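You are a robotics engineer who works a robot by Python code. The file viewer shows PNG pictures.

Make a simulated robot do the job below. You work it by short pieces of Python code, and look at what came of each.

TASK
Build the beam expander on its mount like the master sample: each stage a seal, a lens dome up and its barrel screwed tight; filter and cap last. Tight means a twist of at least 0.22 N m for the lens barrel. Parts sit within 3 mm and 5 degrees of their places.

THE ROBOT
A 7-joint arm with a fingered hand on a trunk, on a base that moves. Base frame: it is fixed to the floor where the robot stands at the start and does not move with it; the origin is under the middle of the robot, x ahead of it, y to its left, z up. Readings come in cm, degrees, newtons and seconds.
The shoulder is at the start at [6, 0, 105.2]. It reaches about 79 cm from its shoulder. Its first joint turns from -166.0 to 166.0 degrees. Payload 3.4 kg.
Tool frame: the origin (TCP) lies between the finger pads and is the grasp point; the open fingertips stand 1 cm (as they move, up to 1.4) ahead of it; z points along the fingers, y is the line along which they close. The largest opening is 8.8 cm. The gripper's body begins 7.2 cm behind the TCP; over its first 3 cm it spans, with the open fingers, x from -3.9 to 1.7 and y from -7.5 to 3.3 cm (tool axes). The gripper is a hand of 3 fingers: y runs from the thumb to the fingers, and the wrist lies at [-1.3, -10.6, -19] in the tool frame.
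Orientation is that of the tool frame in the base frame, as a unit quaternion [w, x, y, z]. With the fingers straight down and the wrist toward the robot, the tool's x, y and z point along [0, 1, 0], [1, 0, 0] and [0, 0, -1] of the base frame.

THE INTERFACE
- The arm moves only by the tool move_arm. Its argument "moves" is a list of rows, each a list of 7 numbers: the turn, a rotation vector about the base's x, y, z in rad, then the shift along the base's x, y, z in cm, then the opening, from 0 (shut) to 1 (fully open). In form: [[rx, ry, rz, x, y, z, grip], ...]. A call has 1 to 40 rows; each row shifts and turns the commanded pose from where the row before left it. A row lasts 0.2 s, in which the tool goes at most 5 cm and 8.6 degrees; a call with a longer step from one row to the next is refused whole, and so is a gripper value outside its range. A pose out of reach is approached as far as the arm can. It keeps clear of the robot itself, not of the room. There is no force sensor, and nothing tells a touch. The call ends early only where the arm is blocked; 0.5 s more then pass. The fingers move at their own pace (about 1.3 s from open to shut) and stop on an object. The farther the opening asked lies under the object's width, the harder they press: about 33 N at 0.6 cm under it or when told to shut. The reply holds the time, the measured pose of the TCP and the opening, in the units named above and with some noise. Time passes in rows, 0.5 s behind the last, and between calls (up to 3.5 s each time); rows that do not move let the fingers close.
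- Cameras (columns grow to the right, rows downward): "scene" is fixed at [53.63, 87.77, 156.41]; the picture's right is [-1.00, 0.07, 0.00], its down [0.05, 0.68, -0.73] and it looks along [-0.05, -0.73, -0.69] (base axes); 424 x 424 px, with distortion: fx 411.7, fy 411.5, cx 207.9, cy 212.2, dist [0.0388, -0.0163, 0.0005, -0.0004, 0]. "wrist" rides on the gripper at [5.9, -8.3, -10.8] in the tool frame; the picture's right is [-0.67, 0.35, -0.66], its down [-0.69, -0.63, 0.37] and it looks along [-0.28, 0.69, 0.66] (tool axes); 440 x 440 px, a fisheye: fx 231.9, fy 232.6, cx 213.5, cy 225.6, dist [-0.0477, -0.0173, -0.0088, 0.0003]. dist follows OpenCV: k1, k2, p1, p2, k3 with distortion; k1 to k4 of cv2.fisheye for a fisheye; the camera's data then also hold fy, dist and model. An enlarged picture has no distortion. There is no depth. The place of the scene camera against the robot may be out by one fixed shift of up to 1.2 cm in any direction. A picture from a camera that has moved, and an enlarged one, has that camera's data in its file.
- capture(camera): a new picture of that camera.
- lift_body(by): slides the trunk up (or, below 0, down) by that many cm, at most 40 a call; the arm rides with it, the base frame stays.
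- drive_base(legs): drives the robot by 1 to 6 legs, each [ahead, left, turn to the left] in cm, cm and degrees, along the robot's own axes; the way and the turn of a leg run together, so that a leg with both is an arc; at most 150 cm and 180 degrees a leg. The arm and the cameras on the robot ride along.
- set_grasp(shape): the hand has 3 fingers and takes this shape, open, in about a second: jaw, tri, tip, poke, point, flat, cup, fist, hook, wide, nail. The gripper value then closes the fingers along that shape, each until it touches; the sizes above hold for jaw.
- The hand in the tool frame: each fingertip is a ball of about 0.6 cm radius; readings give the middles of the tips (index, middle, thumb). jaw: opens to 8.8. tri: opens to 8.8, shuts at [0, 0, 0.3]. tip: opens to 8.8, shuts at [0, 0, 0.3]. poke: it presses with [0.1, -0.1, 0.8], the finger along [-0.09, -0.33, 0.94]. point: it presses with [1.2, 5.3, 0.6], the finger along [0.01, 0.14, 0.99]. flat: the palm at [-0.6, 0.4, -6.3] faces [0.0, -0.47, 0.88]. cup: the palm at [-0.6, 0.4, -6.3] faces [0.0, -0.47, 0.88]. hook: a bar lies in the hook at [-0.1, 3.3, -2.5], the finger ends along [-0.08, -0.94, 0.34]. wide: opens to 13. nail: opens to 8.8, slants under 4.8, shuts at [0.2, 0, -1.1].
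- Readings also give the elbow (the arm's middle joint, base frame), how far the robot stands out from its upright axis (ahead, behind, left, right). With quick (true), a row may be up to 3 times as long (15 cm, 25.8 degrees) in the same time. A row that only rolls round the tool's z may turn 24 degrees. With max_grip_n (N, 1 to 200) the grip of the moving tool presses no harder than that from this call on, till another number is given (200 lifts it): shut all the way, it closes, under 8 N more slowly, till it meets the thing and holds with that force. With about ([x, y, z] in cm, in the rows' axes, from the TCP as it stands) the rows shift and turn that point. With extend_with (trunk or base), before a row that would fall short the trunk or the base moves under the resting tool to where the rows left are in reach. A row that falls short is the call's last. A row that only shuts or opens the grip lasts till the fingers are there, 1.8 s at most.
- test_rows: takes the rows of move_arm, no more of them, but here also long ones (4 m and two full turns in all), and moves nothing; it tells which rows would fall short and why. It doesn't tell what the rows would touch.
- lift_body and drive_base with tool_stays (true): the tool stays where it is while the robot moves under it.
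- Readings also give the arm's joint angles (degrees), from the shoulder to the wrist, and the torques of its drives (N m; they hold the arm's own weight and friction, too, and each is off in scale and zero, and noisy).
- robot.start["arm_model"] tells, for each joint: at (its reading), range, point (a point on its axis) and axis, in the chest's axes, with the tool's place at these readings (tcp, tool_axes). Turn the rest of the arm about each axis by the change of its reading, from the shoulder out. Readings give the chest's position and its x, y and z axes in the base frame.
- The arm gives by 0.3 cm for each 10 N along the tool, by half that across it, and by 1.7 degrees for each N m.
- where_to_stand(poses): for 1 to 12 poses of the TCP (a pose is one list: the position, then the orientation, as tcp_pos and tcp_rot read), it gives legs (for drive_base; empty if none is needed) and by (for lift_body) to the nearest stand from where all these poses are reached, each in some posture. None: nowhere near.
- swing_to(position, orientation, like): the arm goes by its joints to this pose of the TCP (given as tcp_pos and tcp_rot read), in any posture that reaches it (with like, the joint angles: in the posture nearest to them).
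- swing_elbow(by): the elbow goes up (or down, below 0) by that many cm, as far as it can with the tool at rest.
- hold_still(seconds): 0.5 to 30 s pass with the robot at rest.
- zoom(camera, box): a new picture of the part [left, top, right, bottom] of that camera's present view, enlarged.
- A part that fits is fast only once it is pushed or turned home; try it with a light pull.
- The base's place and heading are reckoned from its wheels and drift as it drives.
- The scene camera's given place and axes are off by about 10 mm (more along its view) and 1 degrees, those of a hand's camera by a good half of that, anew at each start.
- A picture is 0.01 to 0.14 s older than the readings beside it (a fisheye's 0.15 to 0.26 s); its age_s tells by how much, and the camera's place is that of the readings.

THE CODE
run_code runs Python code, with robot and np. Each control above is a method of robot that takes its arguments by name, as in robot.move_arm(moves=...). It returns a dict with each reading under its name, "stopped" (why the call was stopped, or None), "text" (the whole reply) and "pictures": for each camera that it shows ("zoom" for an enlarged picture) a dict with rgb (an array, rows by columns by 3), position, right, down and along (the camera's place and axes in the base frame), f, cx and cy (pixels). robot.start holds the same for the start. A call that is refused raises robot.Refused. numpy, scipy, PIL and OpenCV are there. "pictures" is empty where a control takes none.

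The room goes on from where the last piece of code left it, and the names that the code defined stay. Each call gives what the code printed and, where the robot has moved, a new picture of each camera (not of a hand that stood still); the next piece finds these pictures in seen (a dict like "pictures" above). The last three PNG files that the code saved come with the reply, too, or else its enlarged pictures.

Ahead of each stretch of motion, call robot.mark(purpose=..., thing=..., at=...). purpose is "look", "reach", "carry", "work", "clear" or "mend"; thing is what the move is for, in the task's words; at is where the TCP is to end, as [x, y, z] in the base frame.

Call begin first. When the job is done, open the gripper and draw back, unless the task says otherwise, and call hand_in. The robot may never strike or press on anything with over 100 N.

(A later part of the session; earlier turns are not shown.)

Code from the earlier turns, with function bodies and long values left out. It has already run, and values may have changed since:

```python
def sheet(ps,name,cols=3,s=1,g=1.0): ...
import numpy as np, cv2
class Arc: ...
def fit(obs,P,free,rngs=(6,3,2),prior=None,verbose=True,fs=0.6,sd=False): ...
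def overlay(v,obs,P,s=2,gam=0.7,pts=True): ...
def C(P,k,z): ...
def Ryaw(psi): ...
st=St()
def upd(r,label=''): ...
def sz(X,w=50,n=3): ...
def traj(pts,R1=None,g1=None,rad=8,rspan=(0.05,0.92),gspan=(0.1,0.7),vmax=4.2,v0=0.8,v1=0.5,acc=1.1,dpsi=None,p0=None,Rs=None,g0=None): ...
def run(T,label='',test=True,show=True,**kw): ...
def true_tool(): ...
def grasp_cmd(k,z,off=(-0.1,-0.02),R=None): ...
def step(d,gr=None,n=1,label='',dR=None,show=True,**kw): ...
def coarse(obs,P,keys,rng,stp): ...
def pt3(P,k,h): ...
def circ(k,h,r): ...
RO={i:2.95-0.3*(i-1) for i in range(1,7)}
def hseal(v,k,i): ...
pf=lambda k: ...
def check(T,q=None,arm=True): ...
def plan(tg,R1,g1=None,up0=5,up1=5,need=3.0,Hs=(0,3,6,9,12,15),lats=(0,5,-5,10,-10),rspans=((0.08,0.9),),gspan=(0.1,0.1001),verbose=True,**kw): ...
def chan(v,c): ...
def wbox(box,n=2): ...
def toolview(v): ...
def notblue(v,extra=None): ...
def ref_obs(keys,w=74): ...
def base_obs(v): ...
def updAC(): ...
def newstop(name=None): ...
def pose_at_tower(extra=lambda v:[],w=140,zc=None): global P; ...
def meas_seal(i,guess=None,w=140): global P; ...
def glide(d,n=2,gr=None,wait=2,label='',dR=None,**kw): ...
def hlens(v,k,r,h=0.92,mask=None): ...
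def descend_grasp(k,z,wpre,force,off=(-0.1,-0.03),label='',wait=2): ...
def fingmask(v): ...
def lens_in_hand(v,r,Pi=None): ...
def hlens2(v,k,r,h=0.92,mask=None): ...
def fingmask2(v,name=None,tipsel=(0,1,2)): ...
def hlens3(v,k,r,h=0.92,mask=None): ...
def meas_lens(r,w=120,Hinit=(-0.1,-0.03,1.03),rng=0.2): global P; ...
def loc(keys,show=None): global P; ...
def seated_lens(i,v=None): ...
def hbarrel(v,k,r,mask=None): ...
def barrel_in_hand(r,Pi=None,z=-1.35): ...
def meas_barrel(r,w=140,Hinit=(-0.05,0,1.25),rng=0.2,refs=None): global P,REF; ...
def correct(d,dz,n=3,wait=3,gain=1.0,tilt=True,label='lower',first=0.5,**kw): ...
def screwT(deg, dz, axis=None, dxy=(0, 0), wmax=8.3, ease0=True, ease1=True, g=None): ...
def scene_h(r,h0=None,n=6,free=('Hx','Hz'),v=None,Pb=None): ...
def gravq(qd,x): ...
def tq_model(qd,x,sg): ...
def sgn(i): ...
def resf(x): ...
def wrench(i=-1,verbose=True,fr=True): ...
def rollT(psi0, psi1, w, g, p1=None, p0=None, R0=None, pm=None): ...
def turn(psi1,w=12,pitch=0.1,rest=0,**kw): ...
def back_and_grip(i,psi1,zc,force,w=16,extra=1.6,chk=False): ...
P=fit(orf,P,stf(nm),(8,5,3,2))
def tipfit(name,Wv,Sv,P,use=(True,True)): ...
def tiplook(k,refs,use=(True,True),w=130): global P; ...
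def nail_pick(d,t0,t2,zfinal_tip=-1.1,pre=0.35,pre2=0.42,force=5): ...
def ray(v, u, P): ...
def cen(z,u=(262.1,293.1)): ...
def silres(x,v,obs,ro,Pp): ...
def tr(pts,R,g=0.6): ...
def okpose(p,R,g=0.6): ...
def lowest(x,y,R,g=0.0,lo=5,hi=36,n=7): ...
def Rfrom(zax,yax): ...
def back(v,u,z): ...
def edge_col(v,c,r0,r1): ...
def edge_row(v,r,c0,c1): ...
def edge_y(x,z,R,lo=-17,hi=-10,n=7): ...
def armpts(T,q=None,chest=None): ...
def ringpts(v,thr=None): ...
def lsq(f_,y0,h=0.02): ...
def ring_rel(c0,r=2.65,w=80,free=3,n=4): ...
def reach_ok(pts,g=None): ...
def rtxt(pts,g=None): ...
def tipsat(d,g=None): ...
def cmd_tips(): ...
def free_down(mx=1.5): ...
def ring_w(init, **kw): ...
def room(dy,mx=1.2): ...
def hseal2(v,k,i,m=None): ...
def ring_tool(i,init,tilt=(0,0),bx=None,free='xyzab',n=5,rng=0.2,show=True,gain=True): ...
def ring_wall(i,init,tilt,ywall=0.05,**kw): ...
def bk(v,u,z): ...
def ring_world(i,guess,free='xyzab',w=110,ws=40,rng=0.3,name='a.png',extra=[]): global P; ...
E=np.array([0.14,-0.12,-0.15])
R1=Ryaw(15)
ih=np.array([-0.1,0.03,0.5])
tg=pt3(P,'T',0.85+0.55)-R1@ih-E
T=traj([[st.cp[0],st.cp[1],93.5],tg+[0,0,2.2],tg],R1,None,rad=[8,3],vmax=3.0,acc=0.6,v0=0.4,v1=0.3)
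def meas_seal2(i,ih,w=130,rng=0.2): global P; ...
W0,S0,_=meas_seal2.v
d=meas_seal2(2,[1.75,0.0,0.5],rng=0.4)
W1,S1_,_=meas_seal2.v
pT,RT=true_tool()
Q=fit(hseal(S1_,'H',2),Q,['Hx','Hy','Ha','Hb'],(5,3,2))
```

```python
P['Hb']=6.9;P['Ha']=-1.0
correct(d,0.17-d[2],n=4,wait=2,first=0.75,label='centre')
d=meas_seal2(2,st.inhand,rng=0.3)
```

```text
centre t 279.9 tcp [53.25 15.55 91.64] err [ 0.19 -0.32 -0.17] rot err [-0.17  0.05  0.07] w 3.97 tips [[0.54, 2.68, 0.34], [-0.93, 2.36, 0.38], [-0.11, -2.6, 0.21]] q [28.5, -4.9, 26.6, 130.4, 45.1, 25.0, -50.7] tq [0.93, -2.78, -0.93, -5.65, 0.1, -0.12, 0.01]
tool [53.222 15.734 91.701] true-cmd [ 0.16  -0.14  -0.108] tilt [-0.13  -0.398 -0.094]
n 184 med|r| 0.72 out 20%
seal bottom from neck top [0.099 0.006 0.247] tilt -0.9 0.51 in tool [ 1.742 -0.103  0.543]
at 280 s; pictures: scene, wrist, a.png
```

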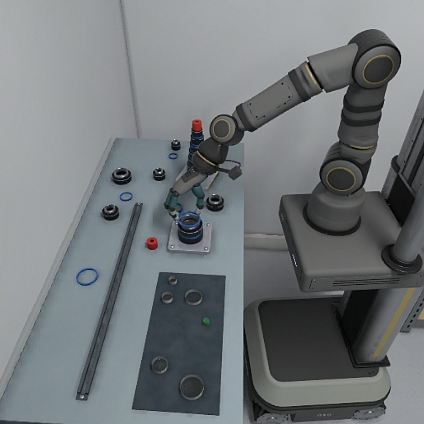

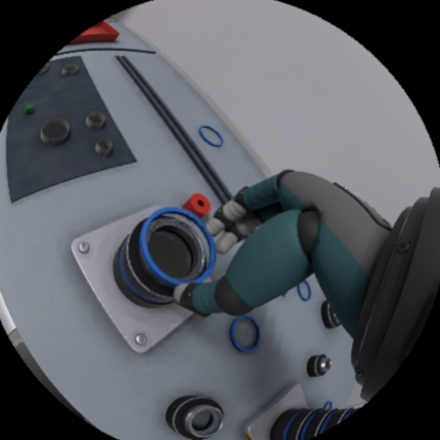

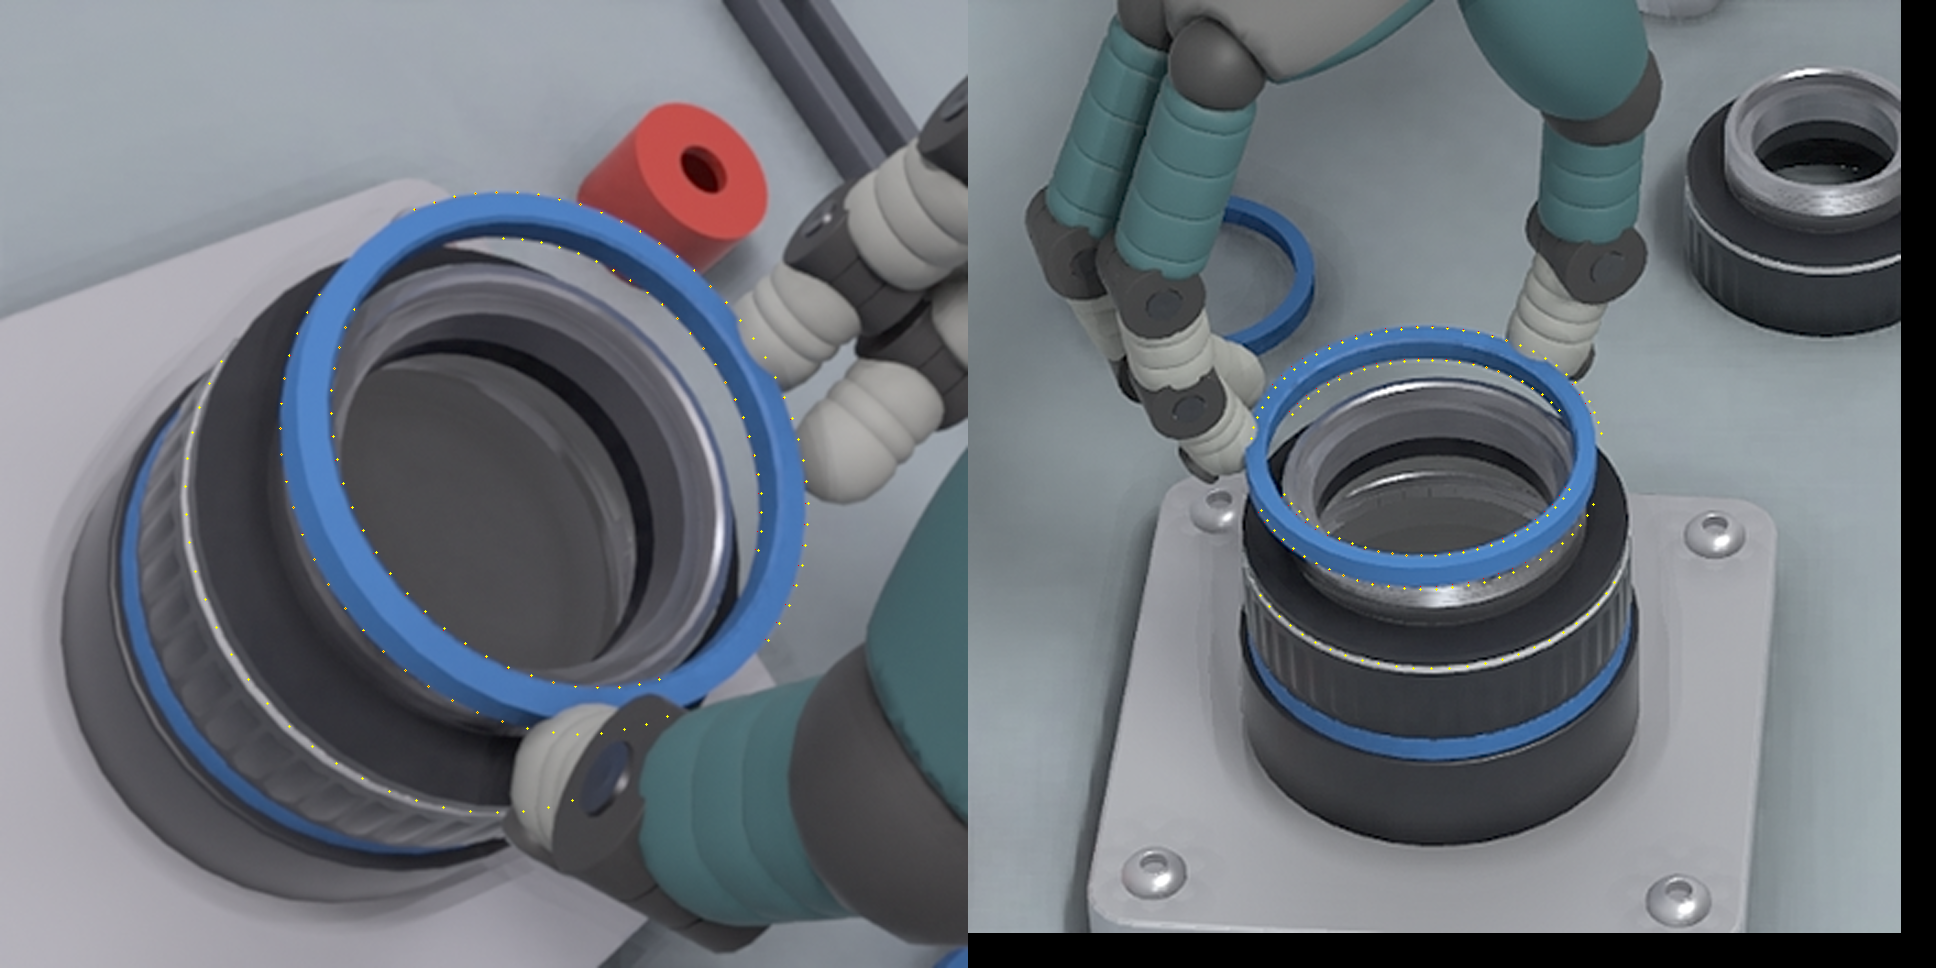

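```python
Wv,Sv,on=meas_seal2.v
Q=fit(hseal(Sv,'H',2),dict(P),['Hx','Hz'],(5,3,2));ds=pt3(Q,'H',0)-pt3(Q,'T',0.85);print(ds)
glide([-ds[0],-d[1],-0.1],n=1,wait=3,label='centre')
d=meas_seal2(2,st.inhand,rng=0.1)
```

```text
n 101 med|r| 0.23 out 0%
[0.183 0.006 0.283]
centre t 280.7 tcp [52.98 15.68 91.56] err [ 0.1  -0.19 -0.15] rot err [-0.1   0.14  0.07] w 3.98 tips [[0.54, 2.68, 0.34], [-0.93, 2.36, 0.38], [-0.11, -2.6, 0.21]] q [28.4, -5.2, 26.4, 131.0, 45.7, 24.8, -51.2] tq [0.58, -3.25, -1.09, -5.18, 0.14, -0.14, -0.04]
tool [53.087 15.74  91.533] true-cmd [ 0.208 -0.127 -0.177] tilt [-0.11   0.077 -0.085]
n 192 med|r| 0.26 out 1%
seal bottom from neck top [-0.041 -0.06   0.068] tilt -0.36 0.75 in tool [ 1.672 -0.124  0.551]
at 281 s; pictures: scene, wrist, a.png
```

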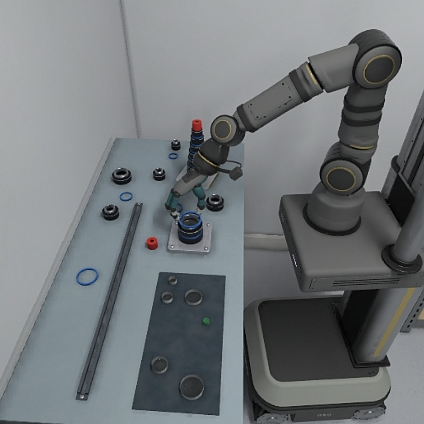

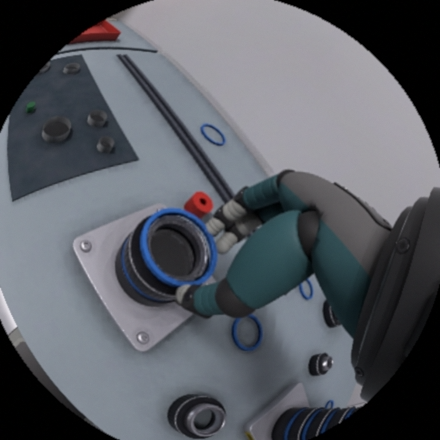

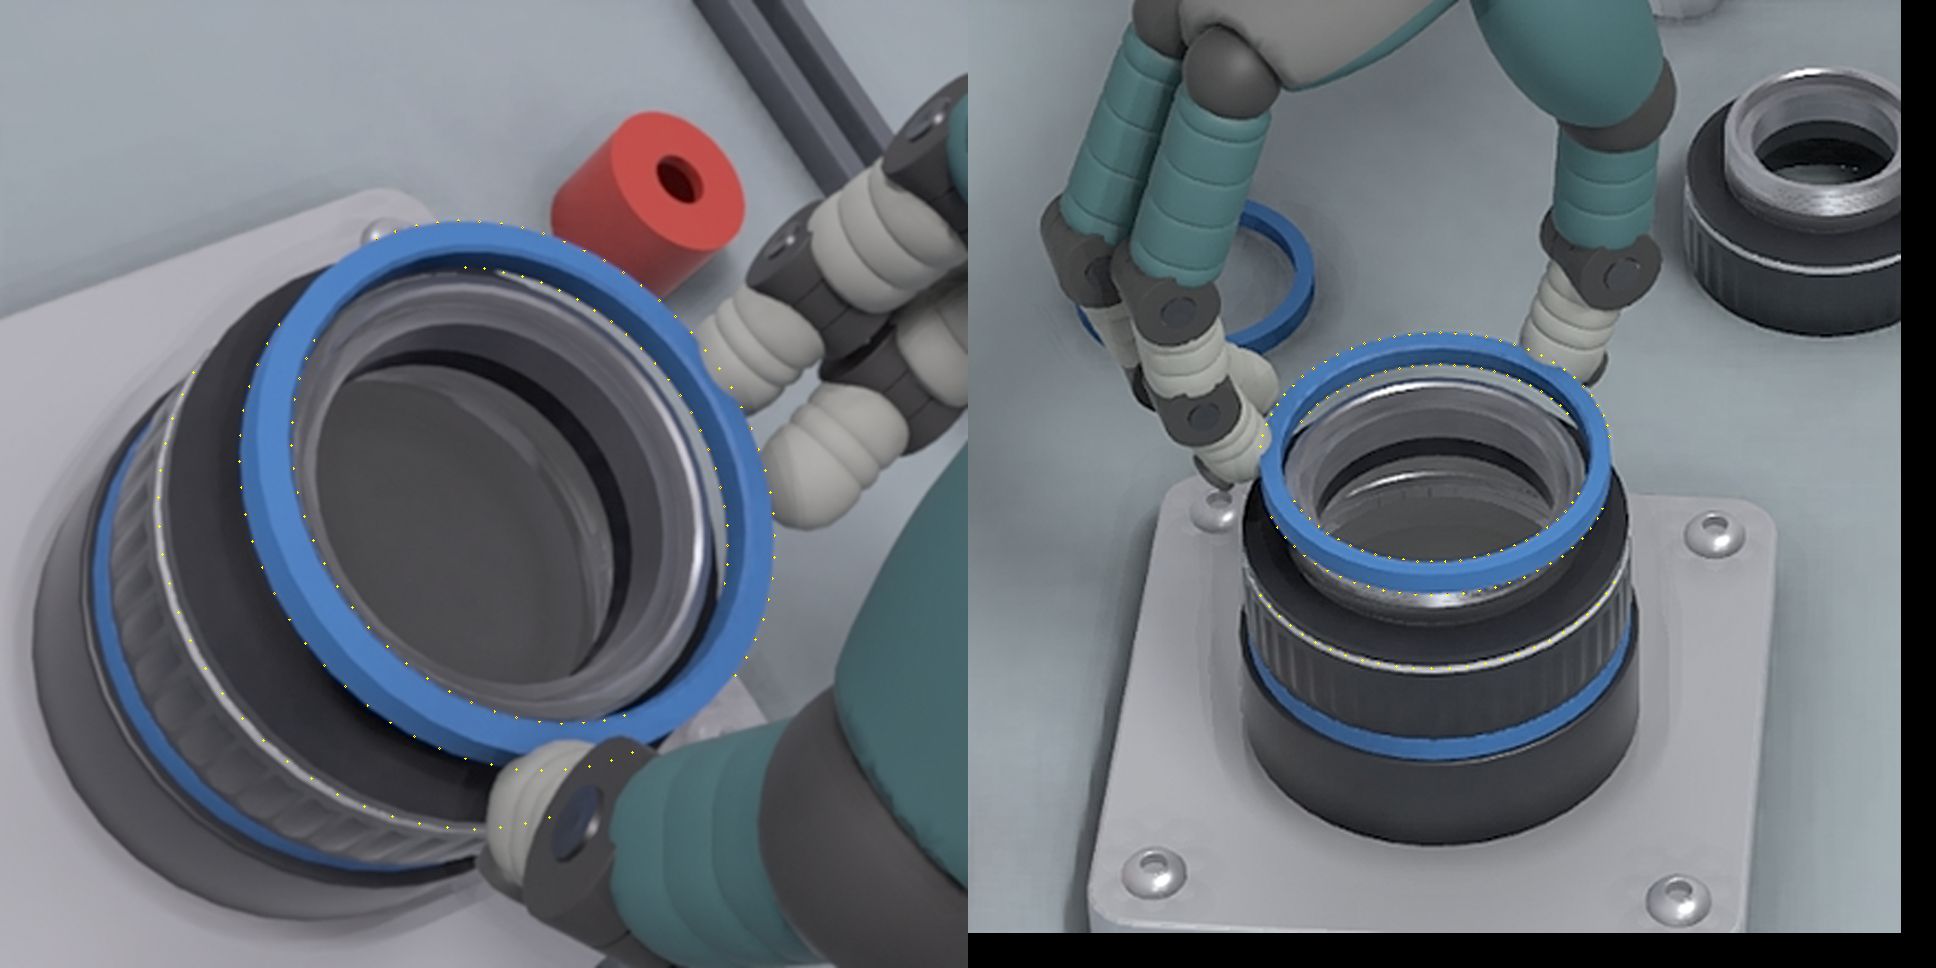

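```python
p=st.cp+np.array([0.04,0.055,0])
T=[(p+[0,0,-z],st.cR,st.g) for z in (0.0,0.1,0.25,0.4,0.48,0.48,0.48,0.48)]
run(T,'seal down',test=False)
d=meas_seal2(2,st.inhand,rng=0.2)
```

```text
seal down t 282.4 tcp [53.03 15.61 91.06] err [ 0.11 -0.31 -0.17] rot err [-0.1   0.14  0.07] w 3.94 tips [[0.54, 2.68, 0.34], [-0.93, 2.36, 0.38], [-0.11, -2.6, 0.21]] q [28.1, -4.5, 26.4, 131.4, 46.6, 23.9, -52.4] tq [0.42, -3.07, -1.05, -5.28, 0.1, -0.19, 0.03]
tool [53.064 15.716 91.049] true-cmd [ 0.144 -0.207 -0.18 ] tilt [-0.132  0.073 -0.061]
n 153 med|r| 0.24 out 0%
seal bottom from neck top [-0.028 -0.048 -0.476] tilt -1.07 0.59 in tool [ 1.69  -0.08   0.614]
at 282 s; pictures: scene, wrist, a.png
```

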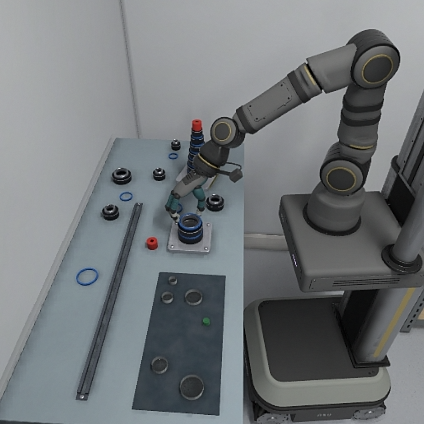

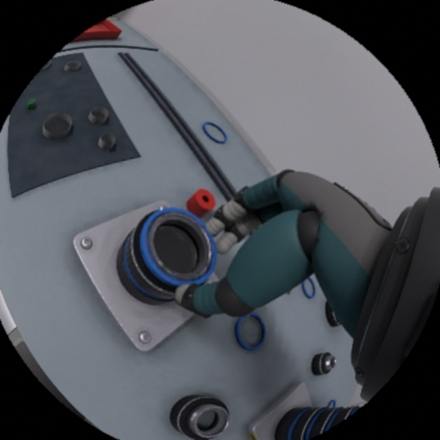

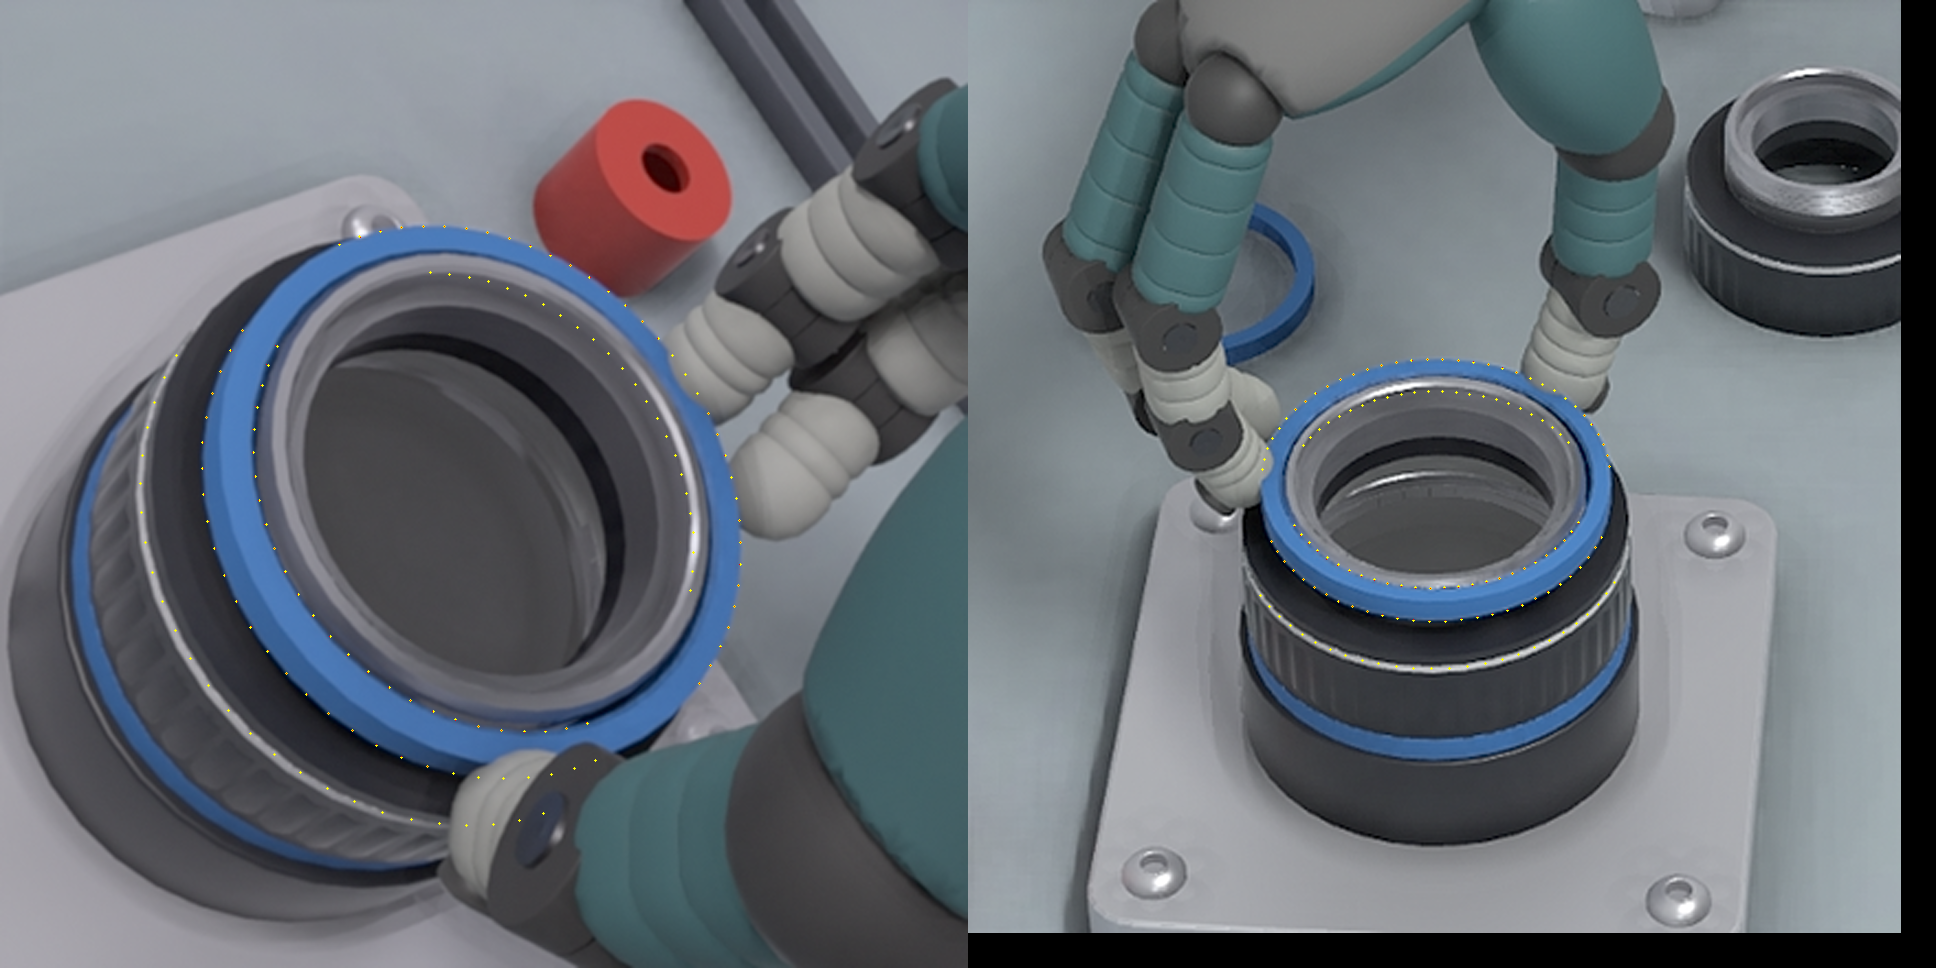

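```python
robot.mark(purpose='clear',thing='seal of stage 2',at=[53.0,15.8,94.5])
step([0,0,0],5.5/8.8,1,'release',show=False);st.held=0
robot.mark(purpose='reach',thing='lens of stage 2',at=[53.6,54.5,86.4])
E=np.array([0.13,-0.2,-0.17])
tg=C(P,'L2',88.6)-E
T=plan(tg,Ryaw(15),None,up0=3.5,up1=2.5,Hs=(0,),lats=(0,),need=0.5)
run(T+[T[-1]]*2,'hover L2')
Vr,orf=loc(['L2','L4','F','L3','L5'] if 0 else ['L2','L4'])
def seated_seal(i):
    v=sz(pt3(P,'T',0.4),44,4);Q=dict(P);Q.update(Hx=P['Tx'],Hy=P['Ty'],Hz=P['Tz'],Ha=0,Hb=0)
    o=hseal(v,'H',i)[:3];Q=fit(o,Q,['Hx','Hz','Ha','Hb'],(4,3,2),verbose=False)
    print('seated seal: bottom from shoulder',(pt3(Q,'H',0)-pt3(Q,'T',0)).round(3),'tilt',round(Q['Ha'],2),round(Q['Hb'],2));return overlay(v,o,Q,1.5)
sheet([seated_seal(2)]+[overlay(Vr[k],orf,P,1.5) for k in Vr],'a.png',3)
```

```text
plan rows 13 H,lat,rs (0, 0, (0.08, 0.9)) {'master': 13.0, 'tower': 2.3, 'wall': 22.5, 'reach': 50.5, 'j6': 20.9, 'elz': 114.7} {'master': (0, 11), 'wall': (0, 6), 'tower': (2, 2)} [-29.  49.  44.  72. -71.  56.  75.]
hover L2 t 286.9 tcp [53.74 54.63 88.78] err [ 0.25 -0.03  0.01] rot err [-0.25  0.05 -0.14] w 5.36 tips [[0.46, 3.43, 0.29], [-0.85, 3.28, 0.32], [-0.03, -3.34, 0.23]] q [-30.1, 47.5, 40.4, 72.4, -68.2, 54.6, 74.1] tq [0.47, -8.01, 0.86, -4.93, -0.55, -0.22, 0.05]
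n 81 med|r| 0.12 out 2%
tool [53.739 54.601 88.78 ] true-cmd [ 0.252 -0.062  0.01 ]
seated seal: bottom from shoulder [-0.013  0.    -0.022] tilt -0.03 0.54
at 287 s; pictures: scene, wrist, a.png
```

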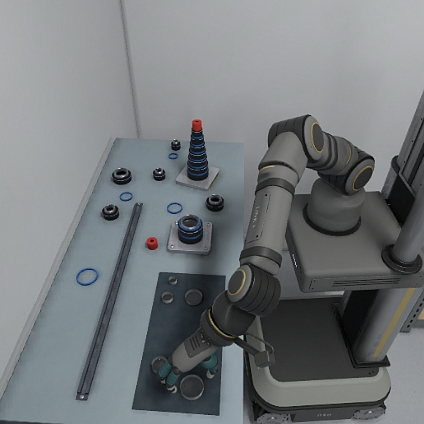

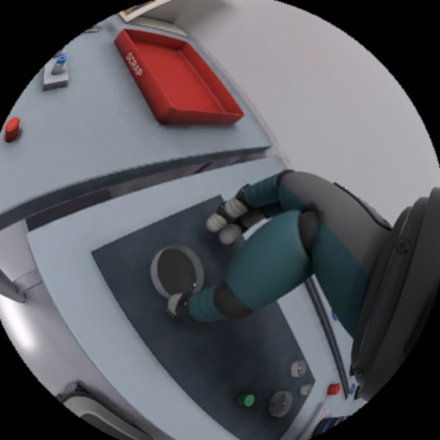

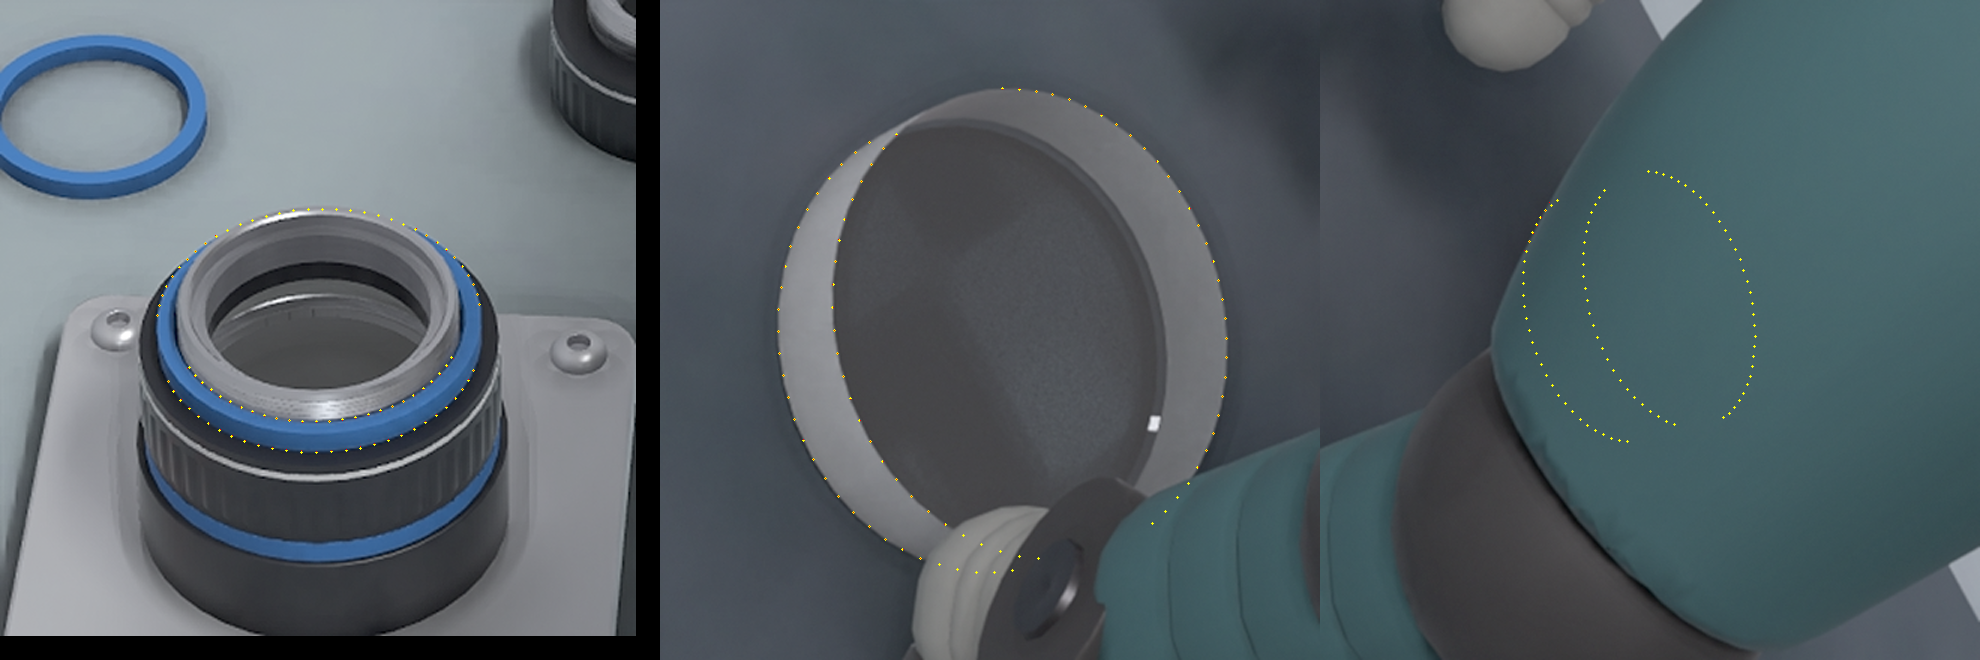

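```python
Vr,orf=loc(['L2','F','L3','L5','L6'])
def grip_part(k,z,wpre,wgrip,force,off=(-0.15,-0.03),wait=2,lift=1.0,rest=3):
    tg=grasp_cmd(k,z,off);h=st.cp[2]-tg[2]
    T=traj([tg+[0,0,min(1.5,h*0.55)],tg],g1=wpre/8.8,gspan=(-0.1,0.0),rad=1.0,vmax=1.2,v0=0.4,v1=0.2,acc=0.35)
    run(T,'down '+k,test=False,show=False,max_grip_n=20)
    print('  at',st.p,'w',st.w)
    p=st.cp.copy();g_=wgrip/8.8
    T=[(p,st.cR,g_)]*(1+wait)
    if lift: T+=[(p+[0,0,lift*c],st.cR,g_) for c in (0.15,0.5,0.85,1)+(1,)*rest]
    run(T,'grip '+k,test=False,max_grip_n=force)
grip_part('L2',86.3,5.3,3.4,5)
def lens_tool(r,init,bx=None,rng=0.25):
    v=wbox(bx or [160,210,260,310],4);q=toolview(v);Pq=dict(P);newstop()
    Pq.update(Hx=init[0],Hy=-init[1],Hz=-init[2],Ha=0,Hb=0)
    o=hlens(q,'H',r,mask=fingmask(q));Pq=coarse(o,Pq,['Hx','Hy','Hz'],rng,0.05);Pq=fit(o,Pq,pf('H'),(6,3,2),verbose=False)
    c=np.array([Pq['Hx'],-Pq['Hy'],-Pq['Hz']]);print('lens bottom in tool',c.round(3),'tilt',round(Pq['Ha'],2),round(Pq['Hb'],2));lens_tool.img=overlay(q,o,Pq,2);return c
c=lens_tool(2.05,[-0.15,0,1.0]);sheet([lens_tool.img],'a.png',1)
```

```text
n 362 med|r| 0.14 out 0%
tool [53.725 54.607 88.791] true-cmd [ 0.238 -0.055  0.021]
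  at [53.45 54.39 86.13] w 5.22
grip L2 t 290.4 tcp [53.38 54.49 87.07] err [ 0.01 -0.18 -0.21] rot err [-0.25  0.05 -0.14] w 3.58 tips [[0.58, 2.47, 0.33], [-0.9, 2.36, 0.29], [0.09, -2.41, 0.3]] q [-30.7, 48.3, 38.8, 73.7, -69.2, 52.7, 76.1] tq [0.34, -8.34, 1.05, -5.1, -0.49, -0.17, -0.02]
lens bottom in tool [-0.111  0.005  0.845] tilt -1.1 -0.49
at 290 s; pictures: scene, wrist, a.png
```

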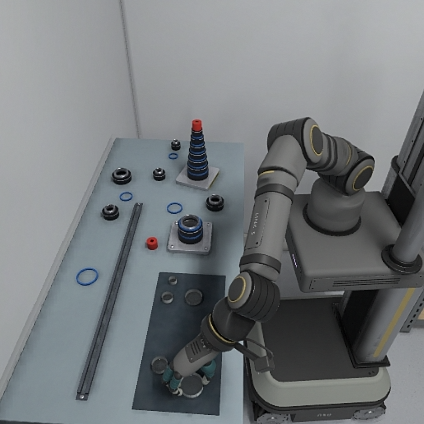

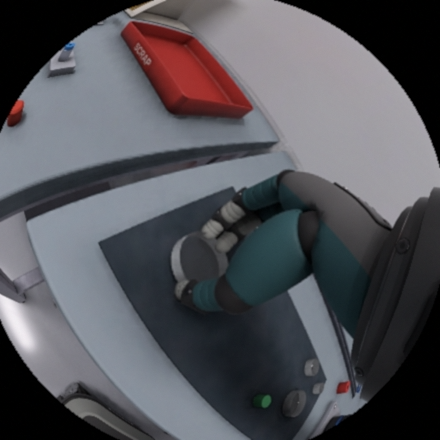

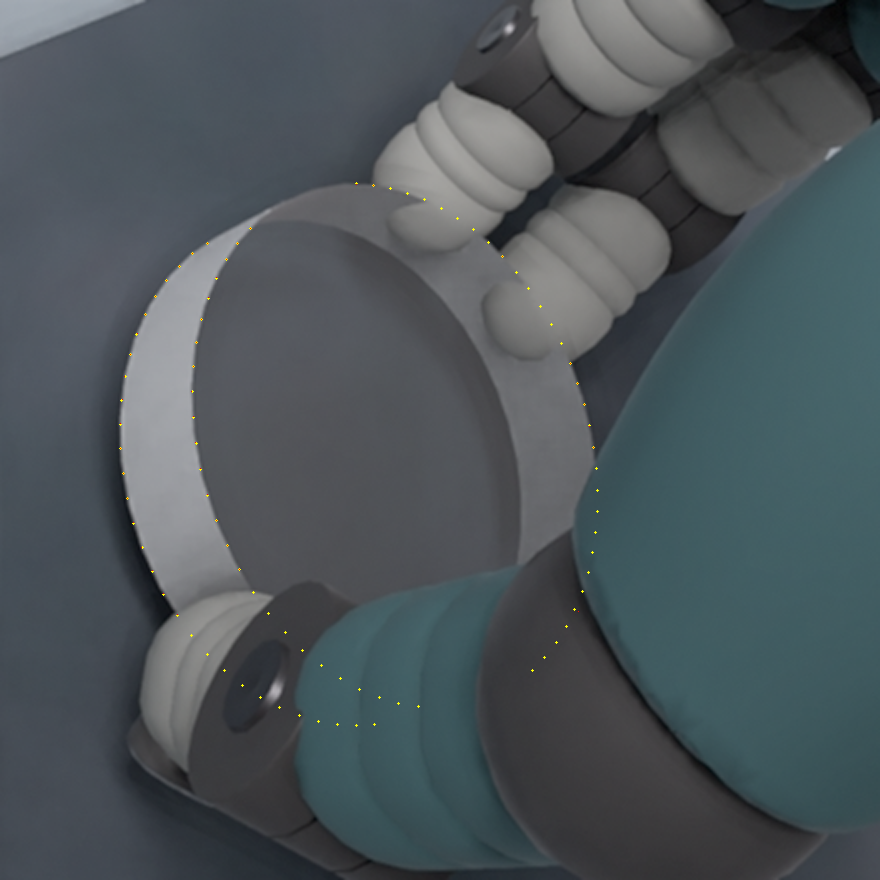

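```python
i1=lens_tool.img
upd(robot.hold_still(seconds=3),'hold');print(st.r['time'],st.w,st.tips.tolist())
c=lens_tool(2.05,c);sheet([i1,lens_tool.img],'a.png',2)
```

```text
293.4 3.58 [[0.58, 2.47, 0.33], [-0.9, 2.36, 0.29], [0.09, -2.41, 0.3]]
lens bottom in tool [-0.114  0.013  0.855] tilt -1.08 -0.42
at 293 s; pictures: scene, wrist, a.png
```

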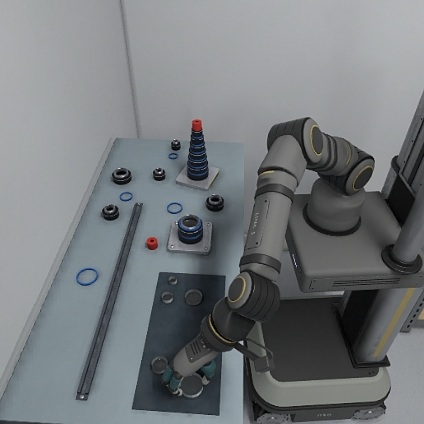

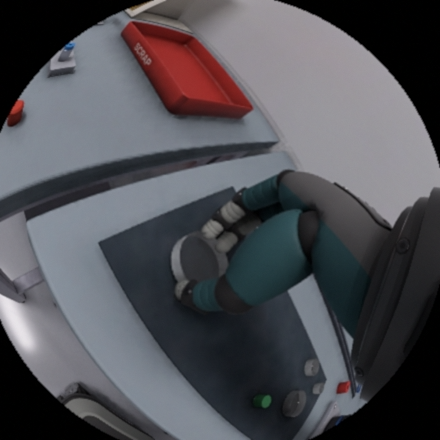

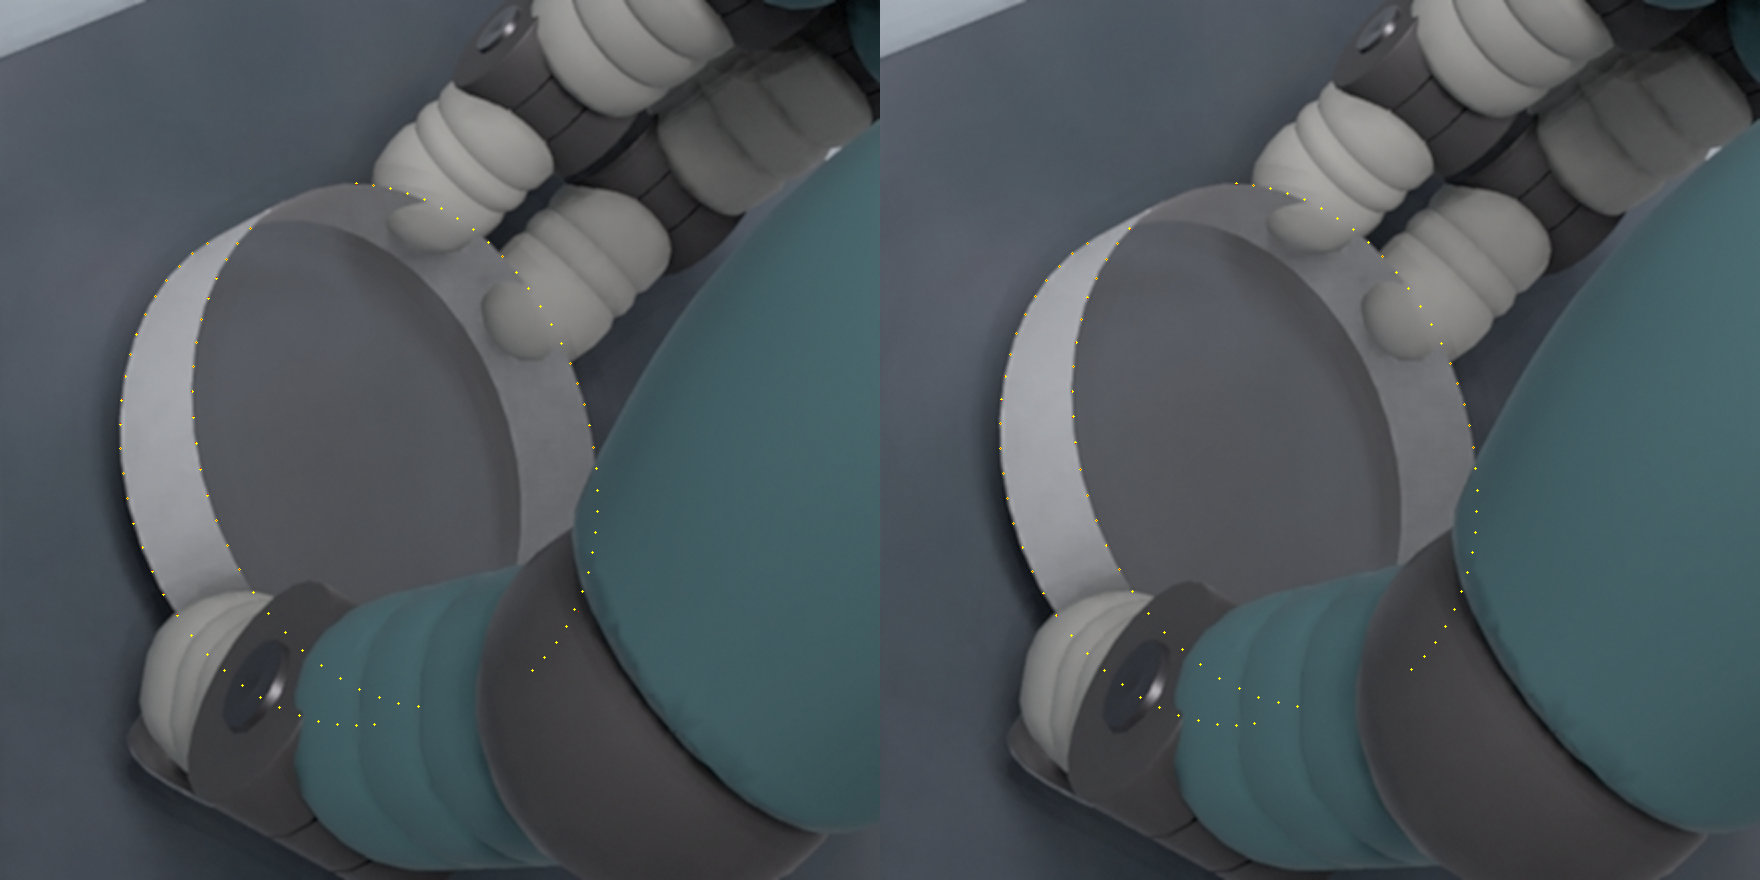

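```python
st.held=2.1;st.tower=91.2
robot.mark(purpose='carry',thing='lens of stage 2',at=[52.57,17.44,91.8])
E=np.array([0.15,-0.18,-0.17]);R1=Ryaw(15);ih=c.copy()
tg=pt3(P,'T',0.85+0.45)-R1@ih-E
T=traj([st.cp+[0,0,3],[tg[0],tg[1]+6,tg[2]+3.0],tg+[0,0,2.5],tg],R1,None,rad=[4,8,2.2],vmax=3.0,acc=0.5,v0=0.4,v1=0.25)
print(len(T),check(T))
run(T+[T[-1]]*3,'lens over seat')
d=meas_lens(2.05,Hinit=ih,rng=0.2)
```

```text
19 ({'master': 16.4, 'tower': 2.1, 'wall': 24.0, 'reach': 50.0, 'j6': 21.2, 'elz': 115.2}, {'master': (18, 11), 'wall': (18, 6), 'tower': (14, 14)}, array([ 17.,  -9.,  23., 132.,  23.,  21., -27.]))
lens over seat t 297.9 tcp [52.45 17.31 92.38] err [ 0.07 -0.41 -0.21] rot err [-0.25  0.05 -0.14] w 3.58 tips [[0.58, 2.47, 0.33], [-0.9, 2.36, 0.29], [-0.04, -2.42, 0.37]] q [17.1, -8.3, 22.9, 131.4, 23.0, 21.0, -27.2] tq [0.6, -2.91, -1.06, -5.53, -0.01, -0.41, 0.07]
tool [52.523 17.409 92.384] true-cmd [ 0.146 -0.314 -0.207] tilt [-0.132  0.019 -0.068]
n 136 med|r| 0.15 out 1%
rim bottom from neck top [ 0.016 -0.151  0.393] tilt 0.71 -0.8 in tool [-0.134  0.029  0.875] sd [0.006, 0.007, 0.008, 0.172, 0.159]
at 298 s; pictures: scene, wrist, a.png
```

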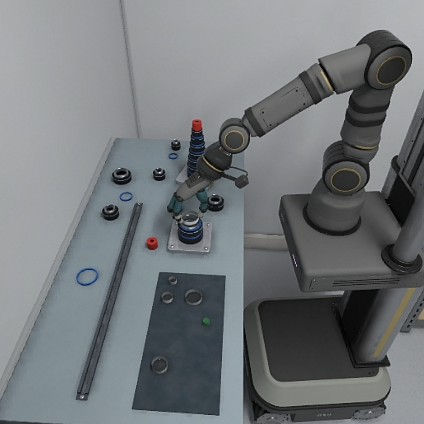

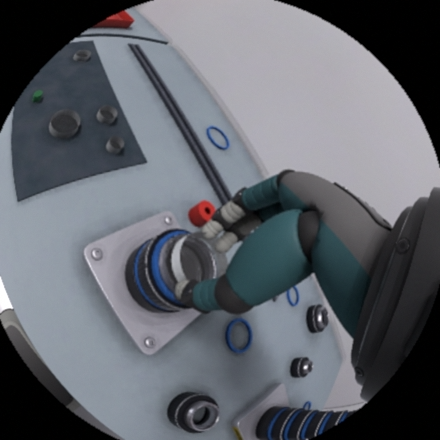

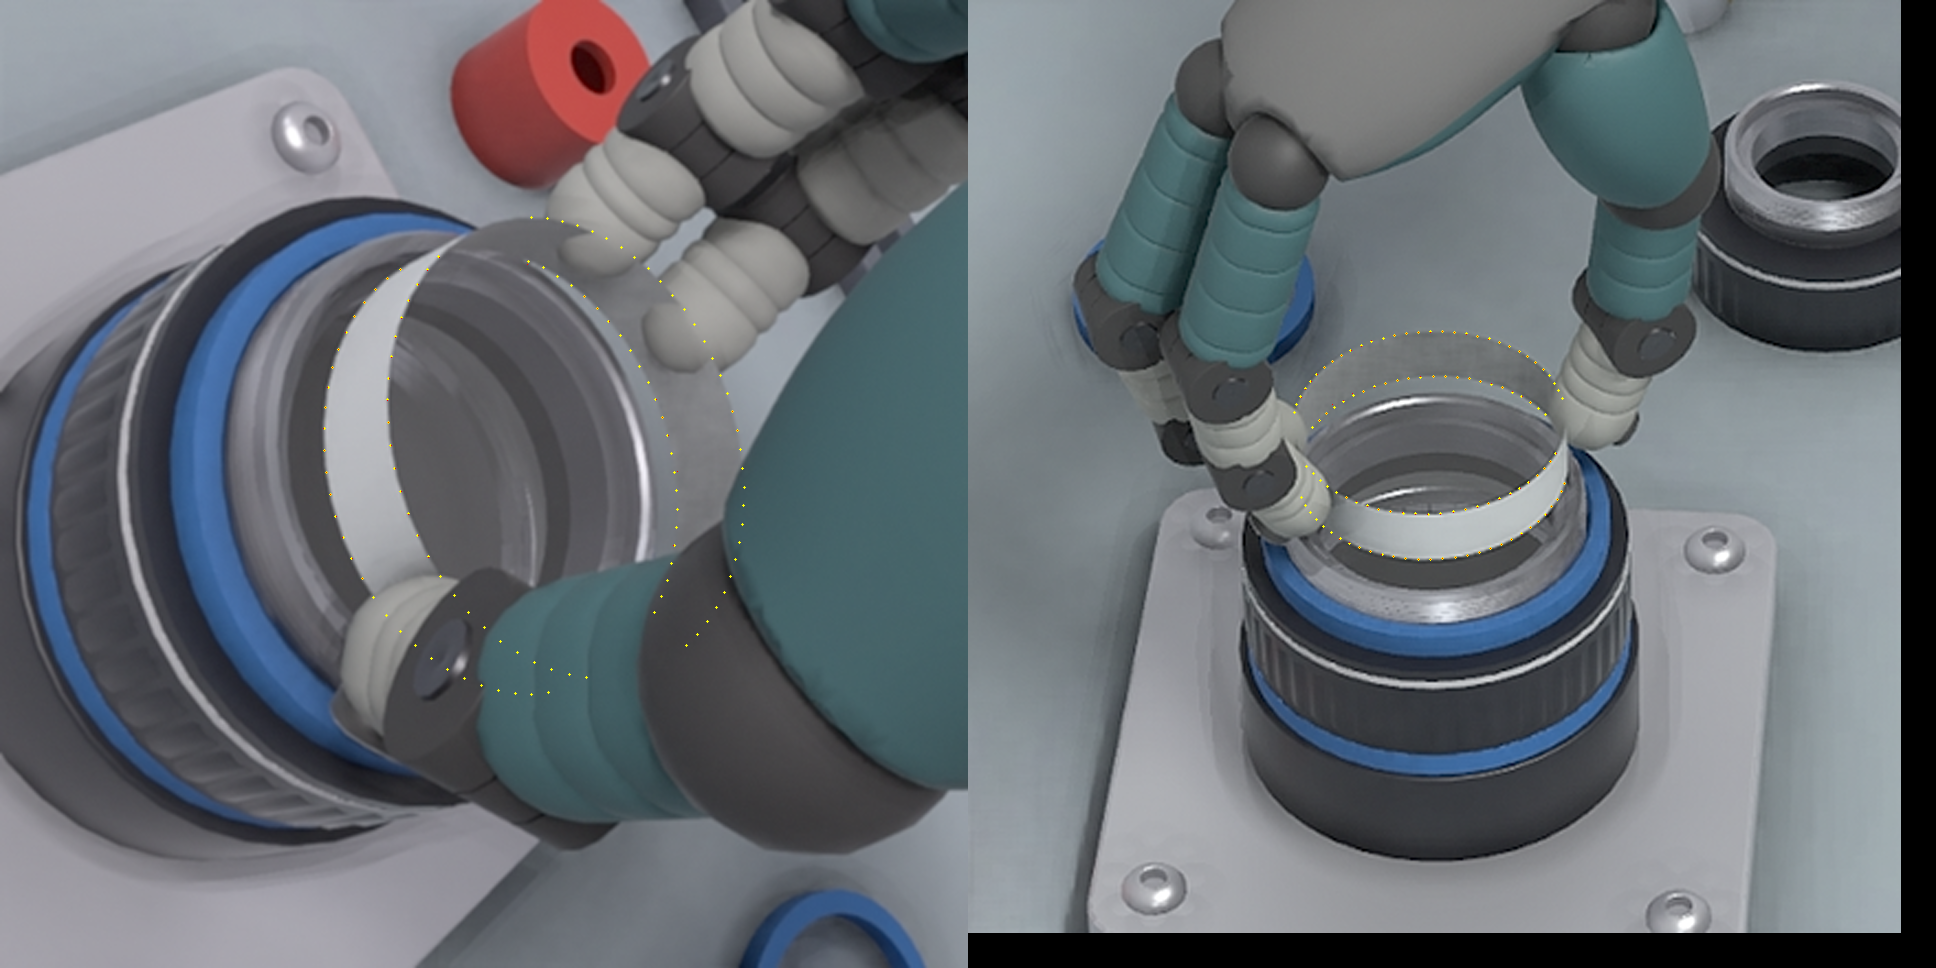

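```python
correct(d,0.15-d[2],n=2,wait=3,gain=0.8)
d=meas_lens(2.05,Hinit=st.inhand,rng=0.08)
```

```text
lower t 299.0 tcp [52.36 17.55 92.17] err [ 0.01 -0.33 -0.18] rot err [-0.1  -0.02 -0.05] w 3.58 tips [[0.58, 2.47, 0.33], [-0.9, 2.36, 0.29], [-0.04, -2.42, 0.37]] q [17.2, -8.5, 24.1, 132.0, 21.5, 19.7, -25.4] tq [0.53, -2.85, -1.12, -5.59, 0.03, -0.41, 0.0]
tool [52.442 17.7   92.156] true-cmd [ 0.089 -0.185 -0.189] tilt [-0.101  0.087 -0.116]
n 139 med|r| 0.11 out 7%
rim bottom from neck top [-0.063  0.128  0.173] tilt 0.31 -0.34 in tool [-0.134  0.024  0.87 ] sd [0.007, 0.008, 0.009, 0.198, 0.174]
at 299 s; pictures: scene, wrist, a.png
```

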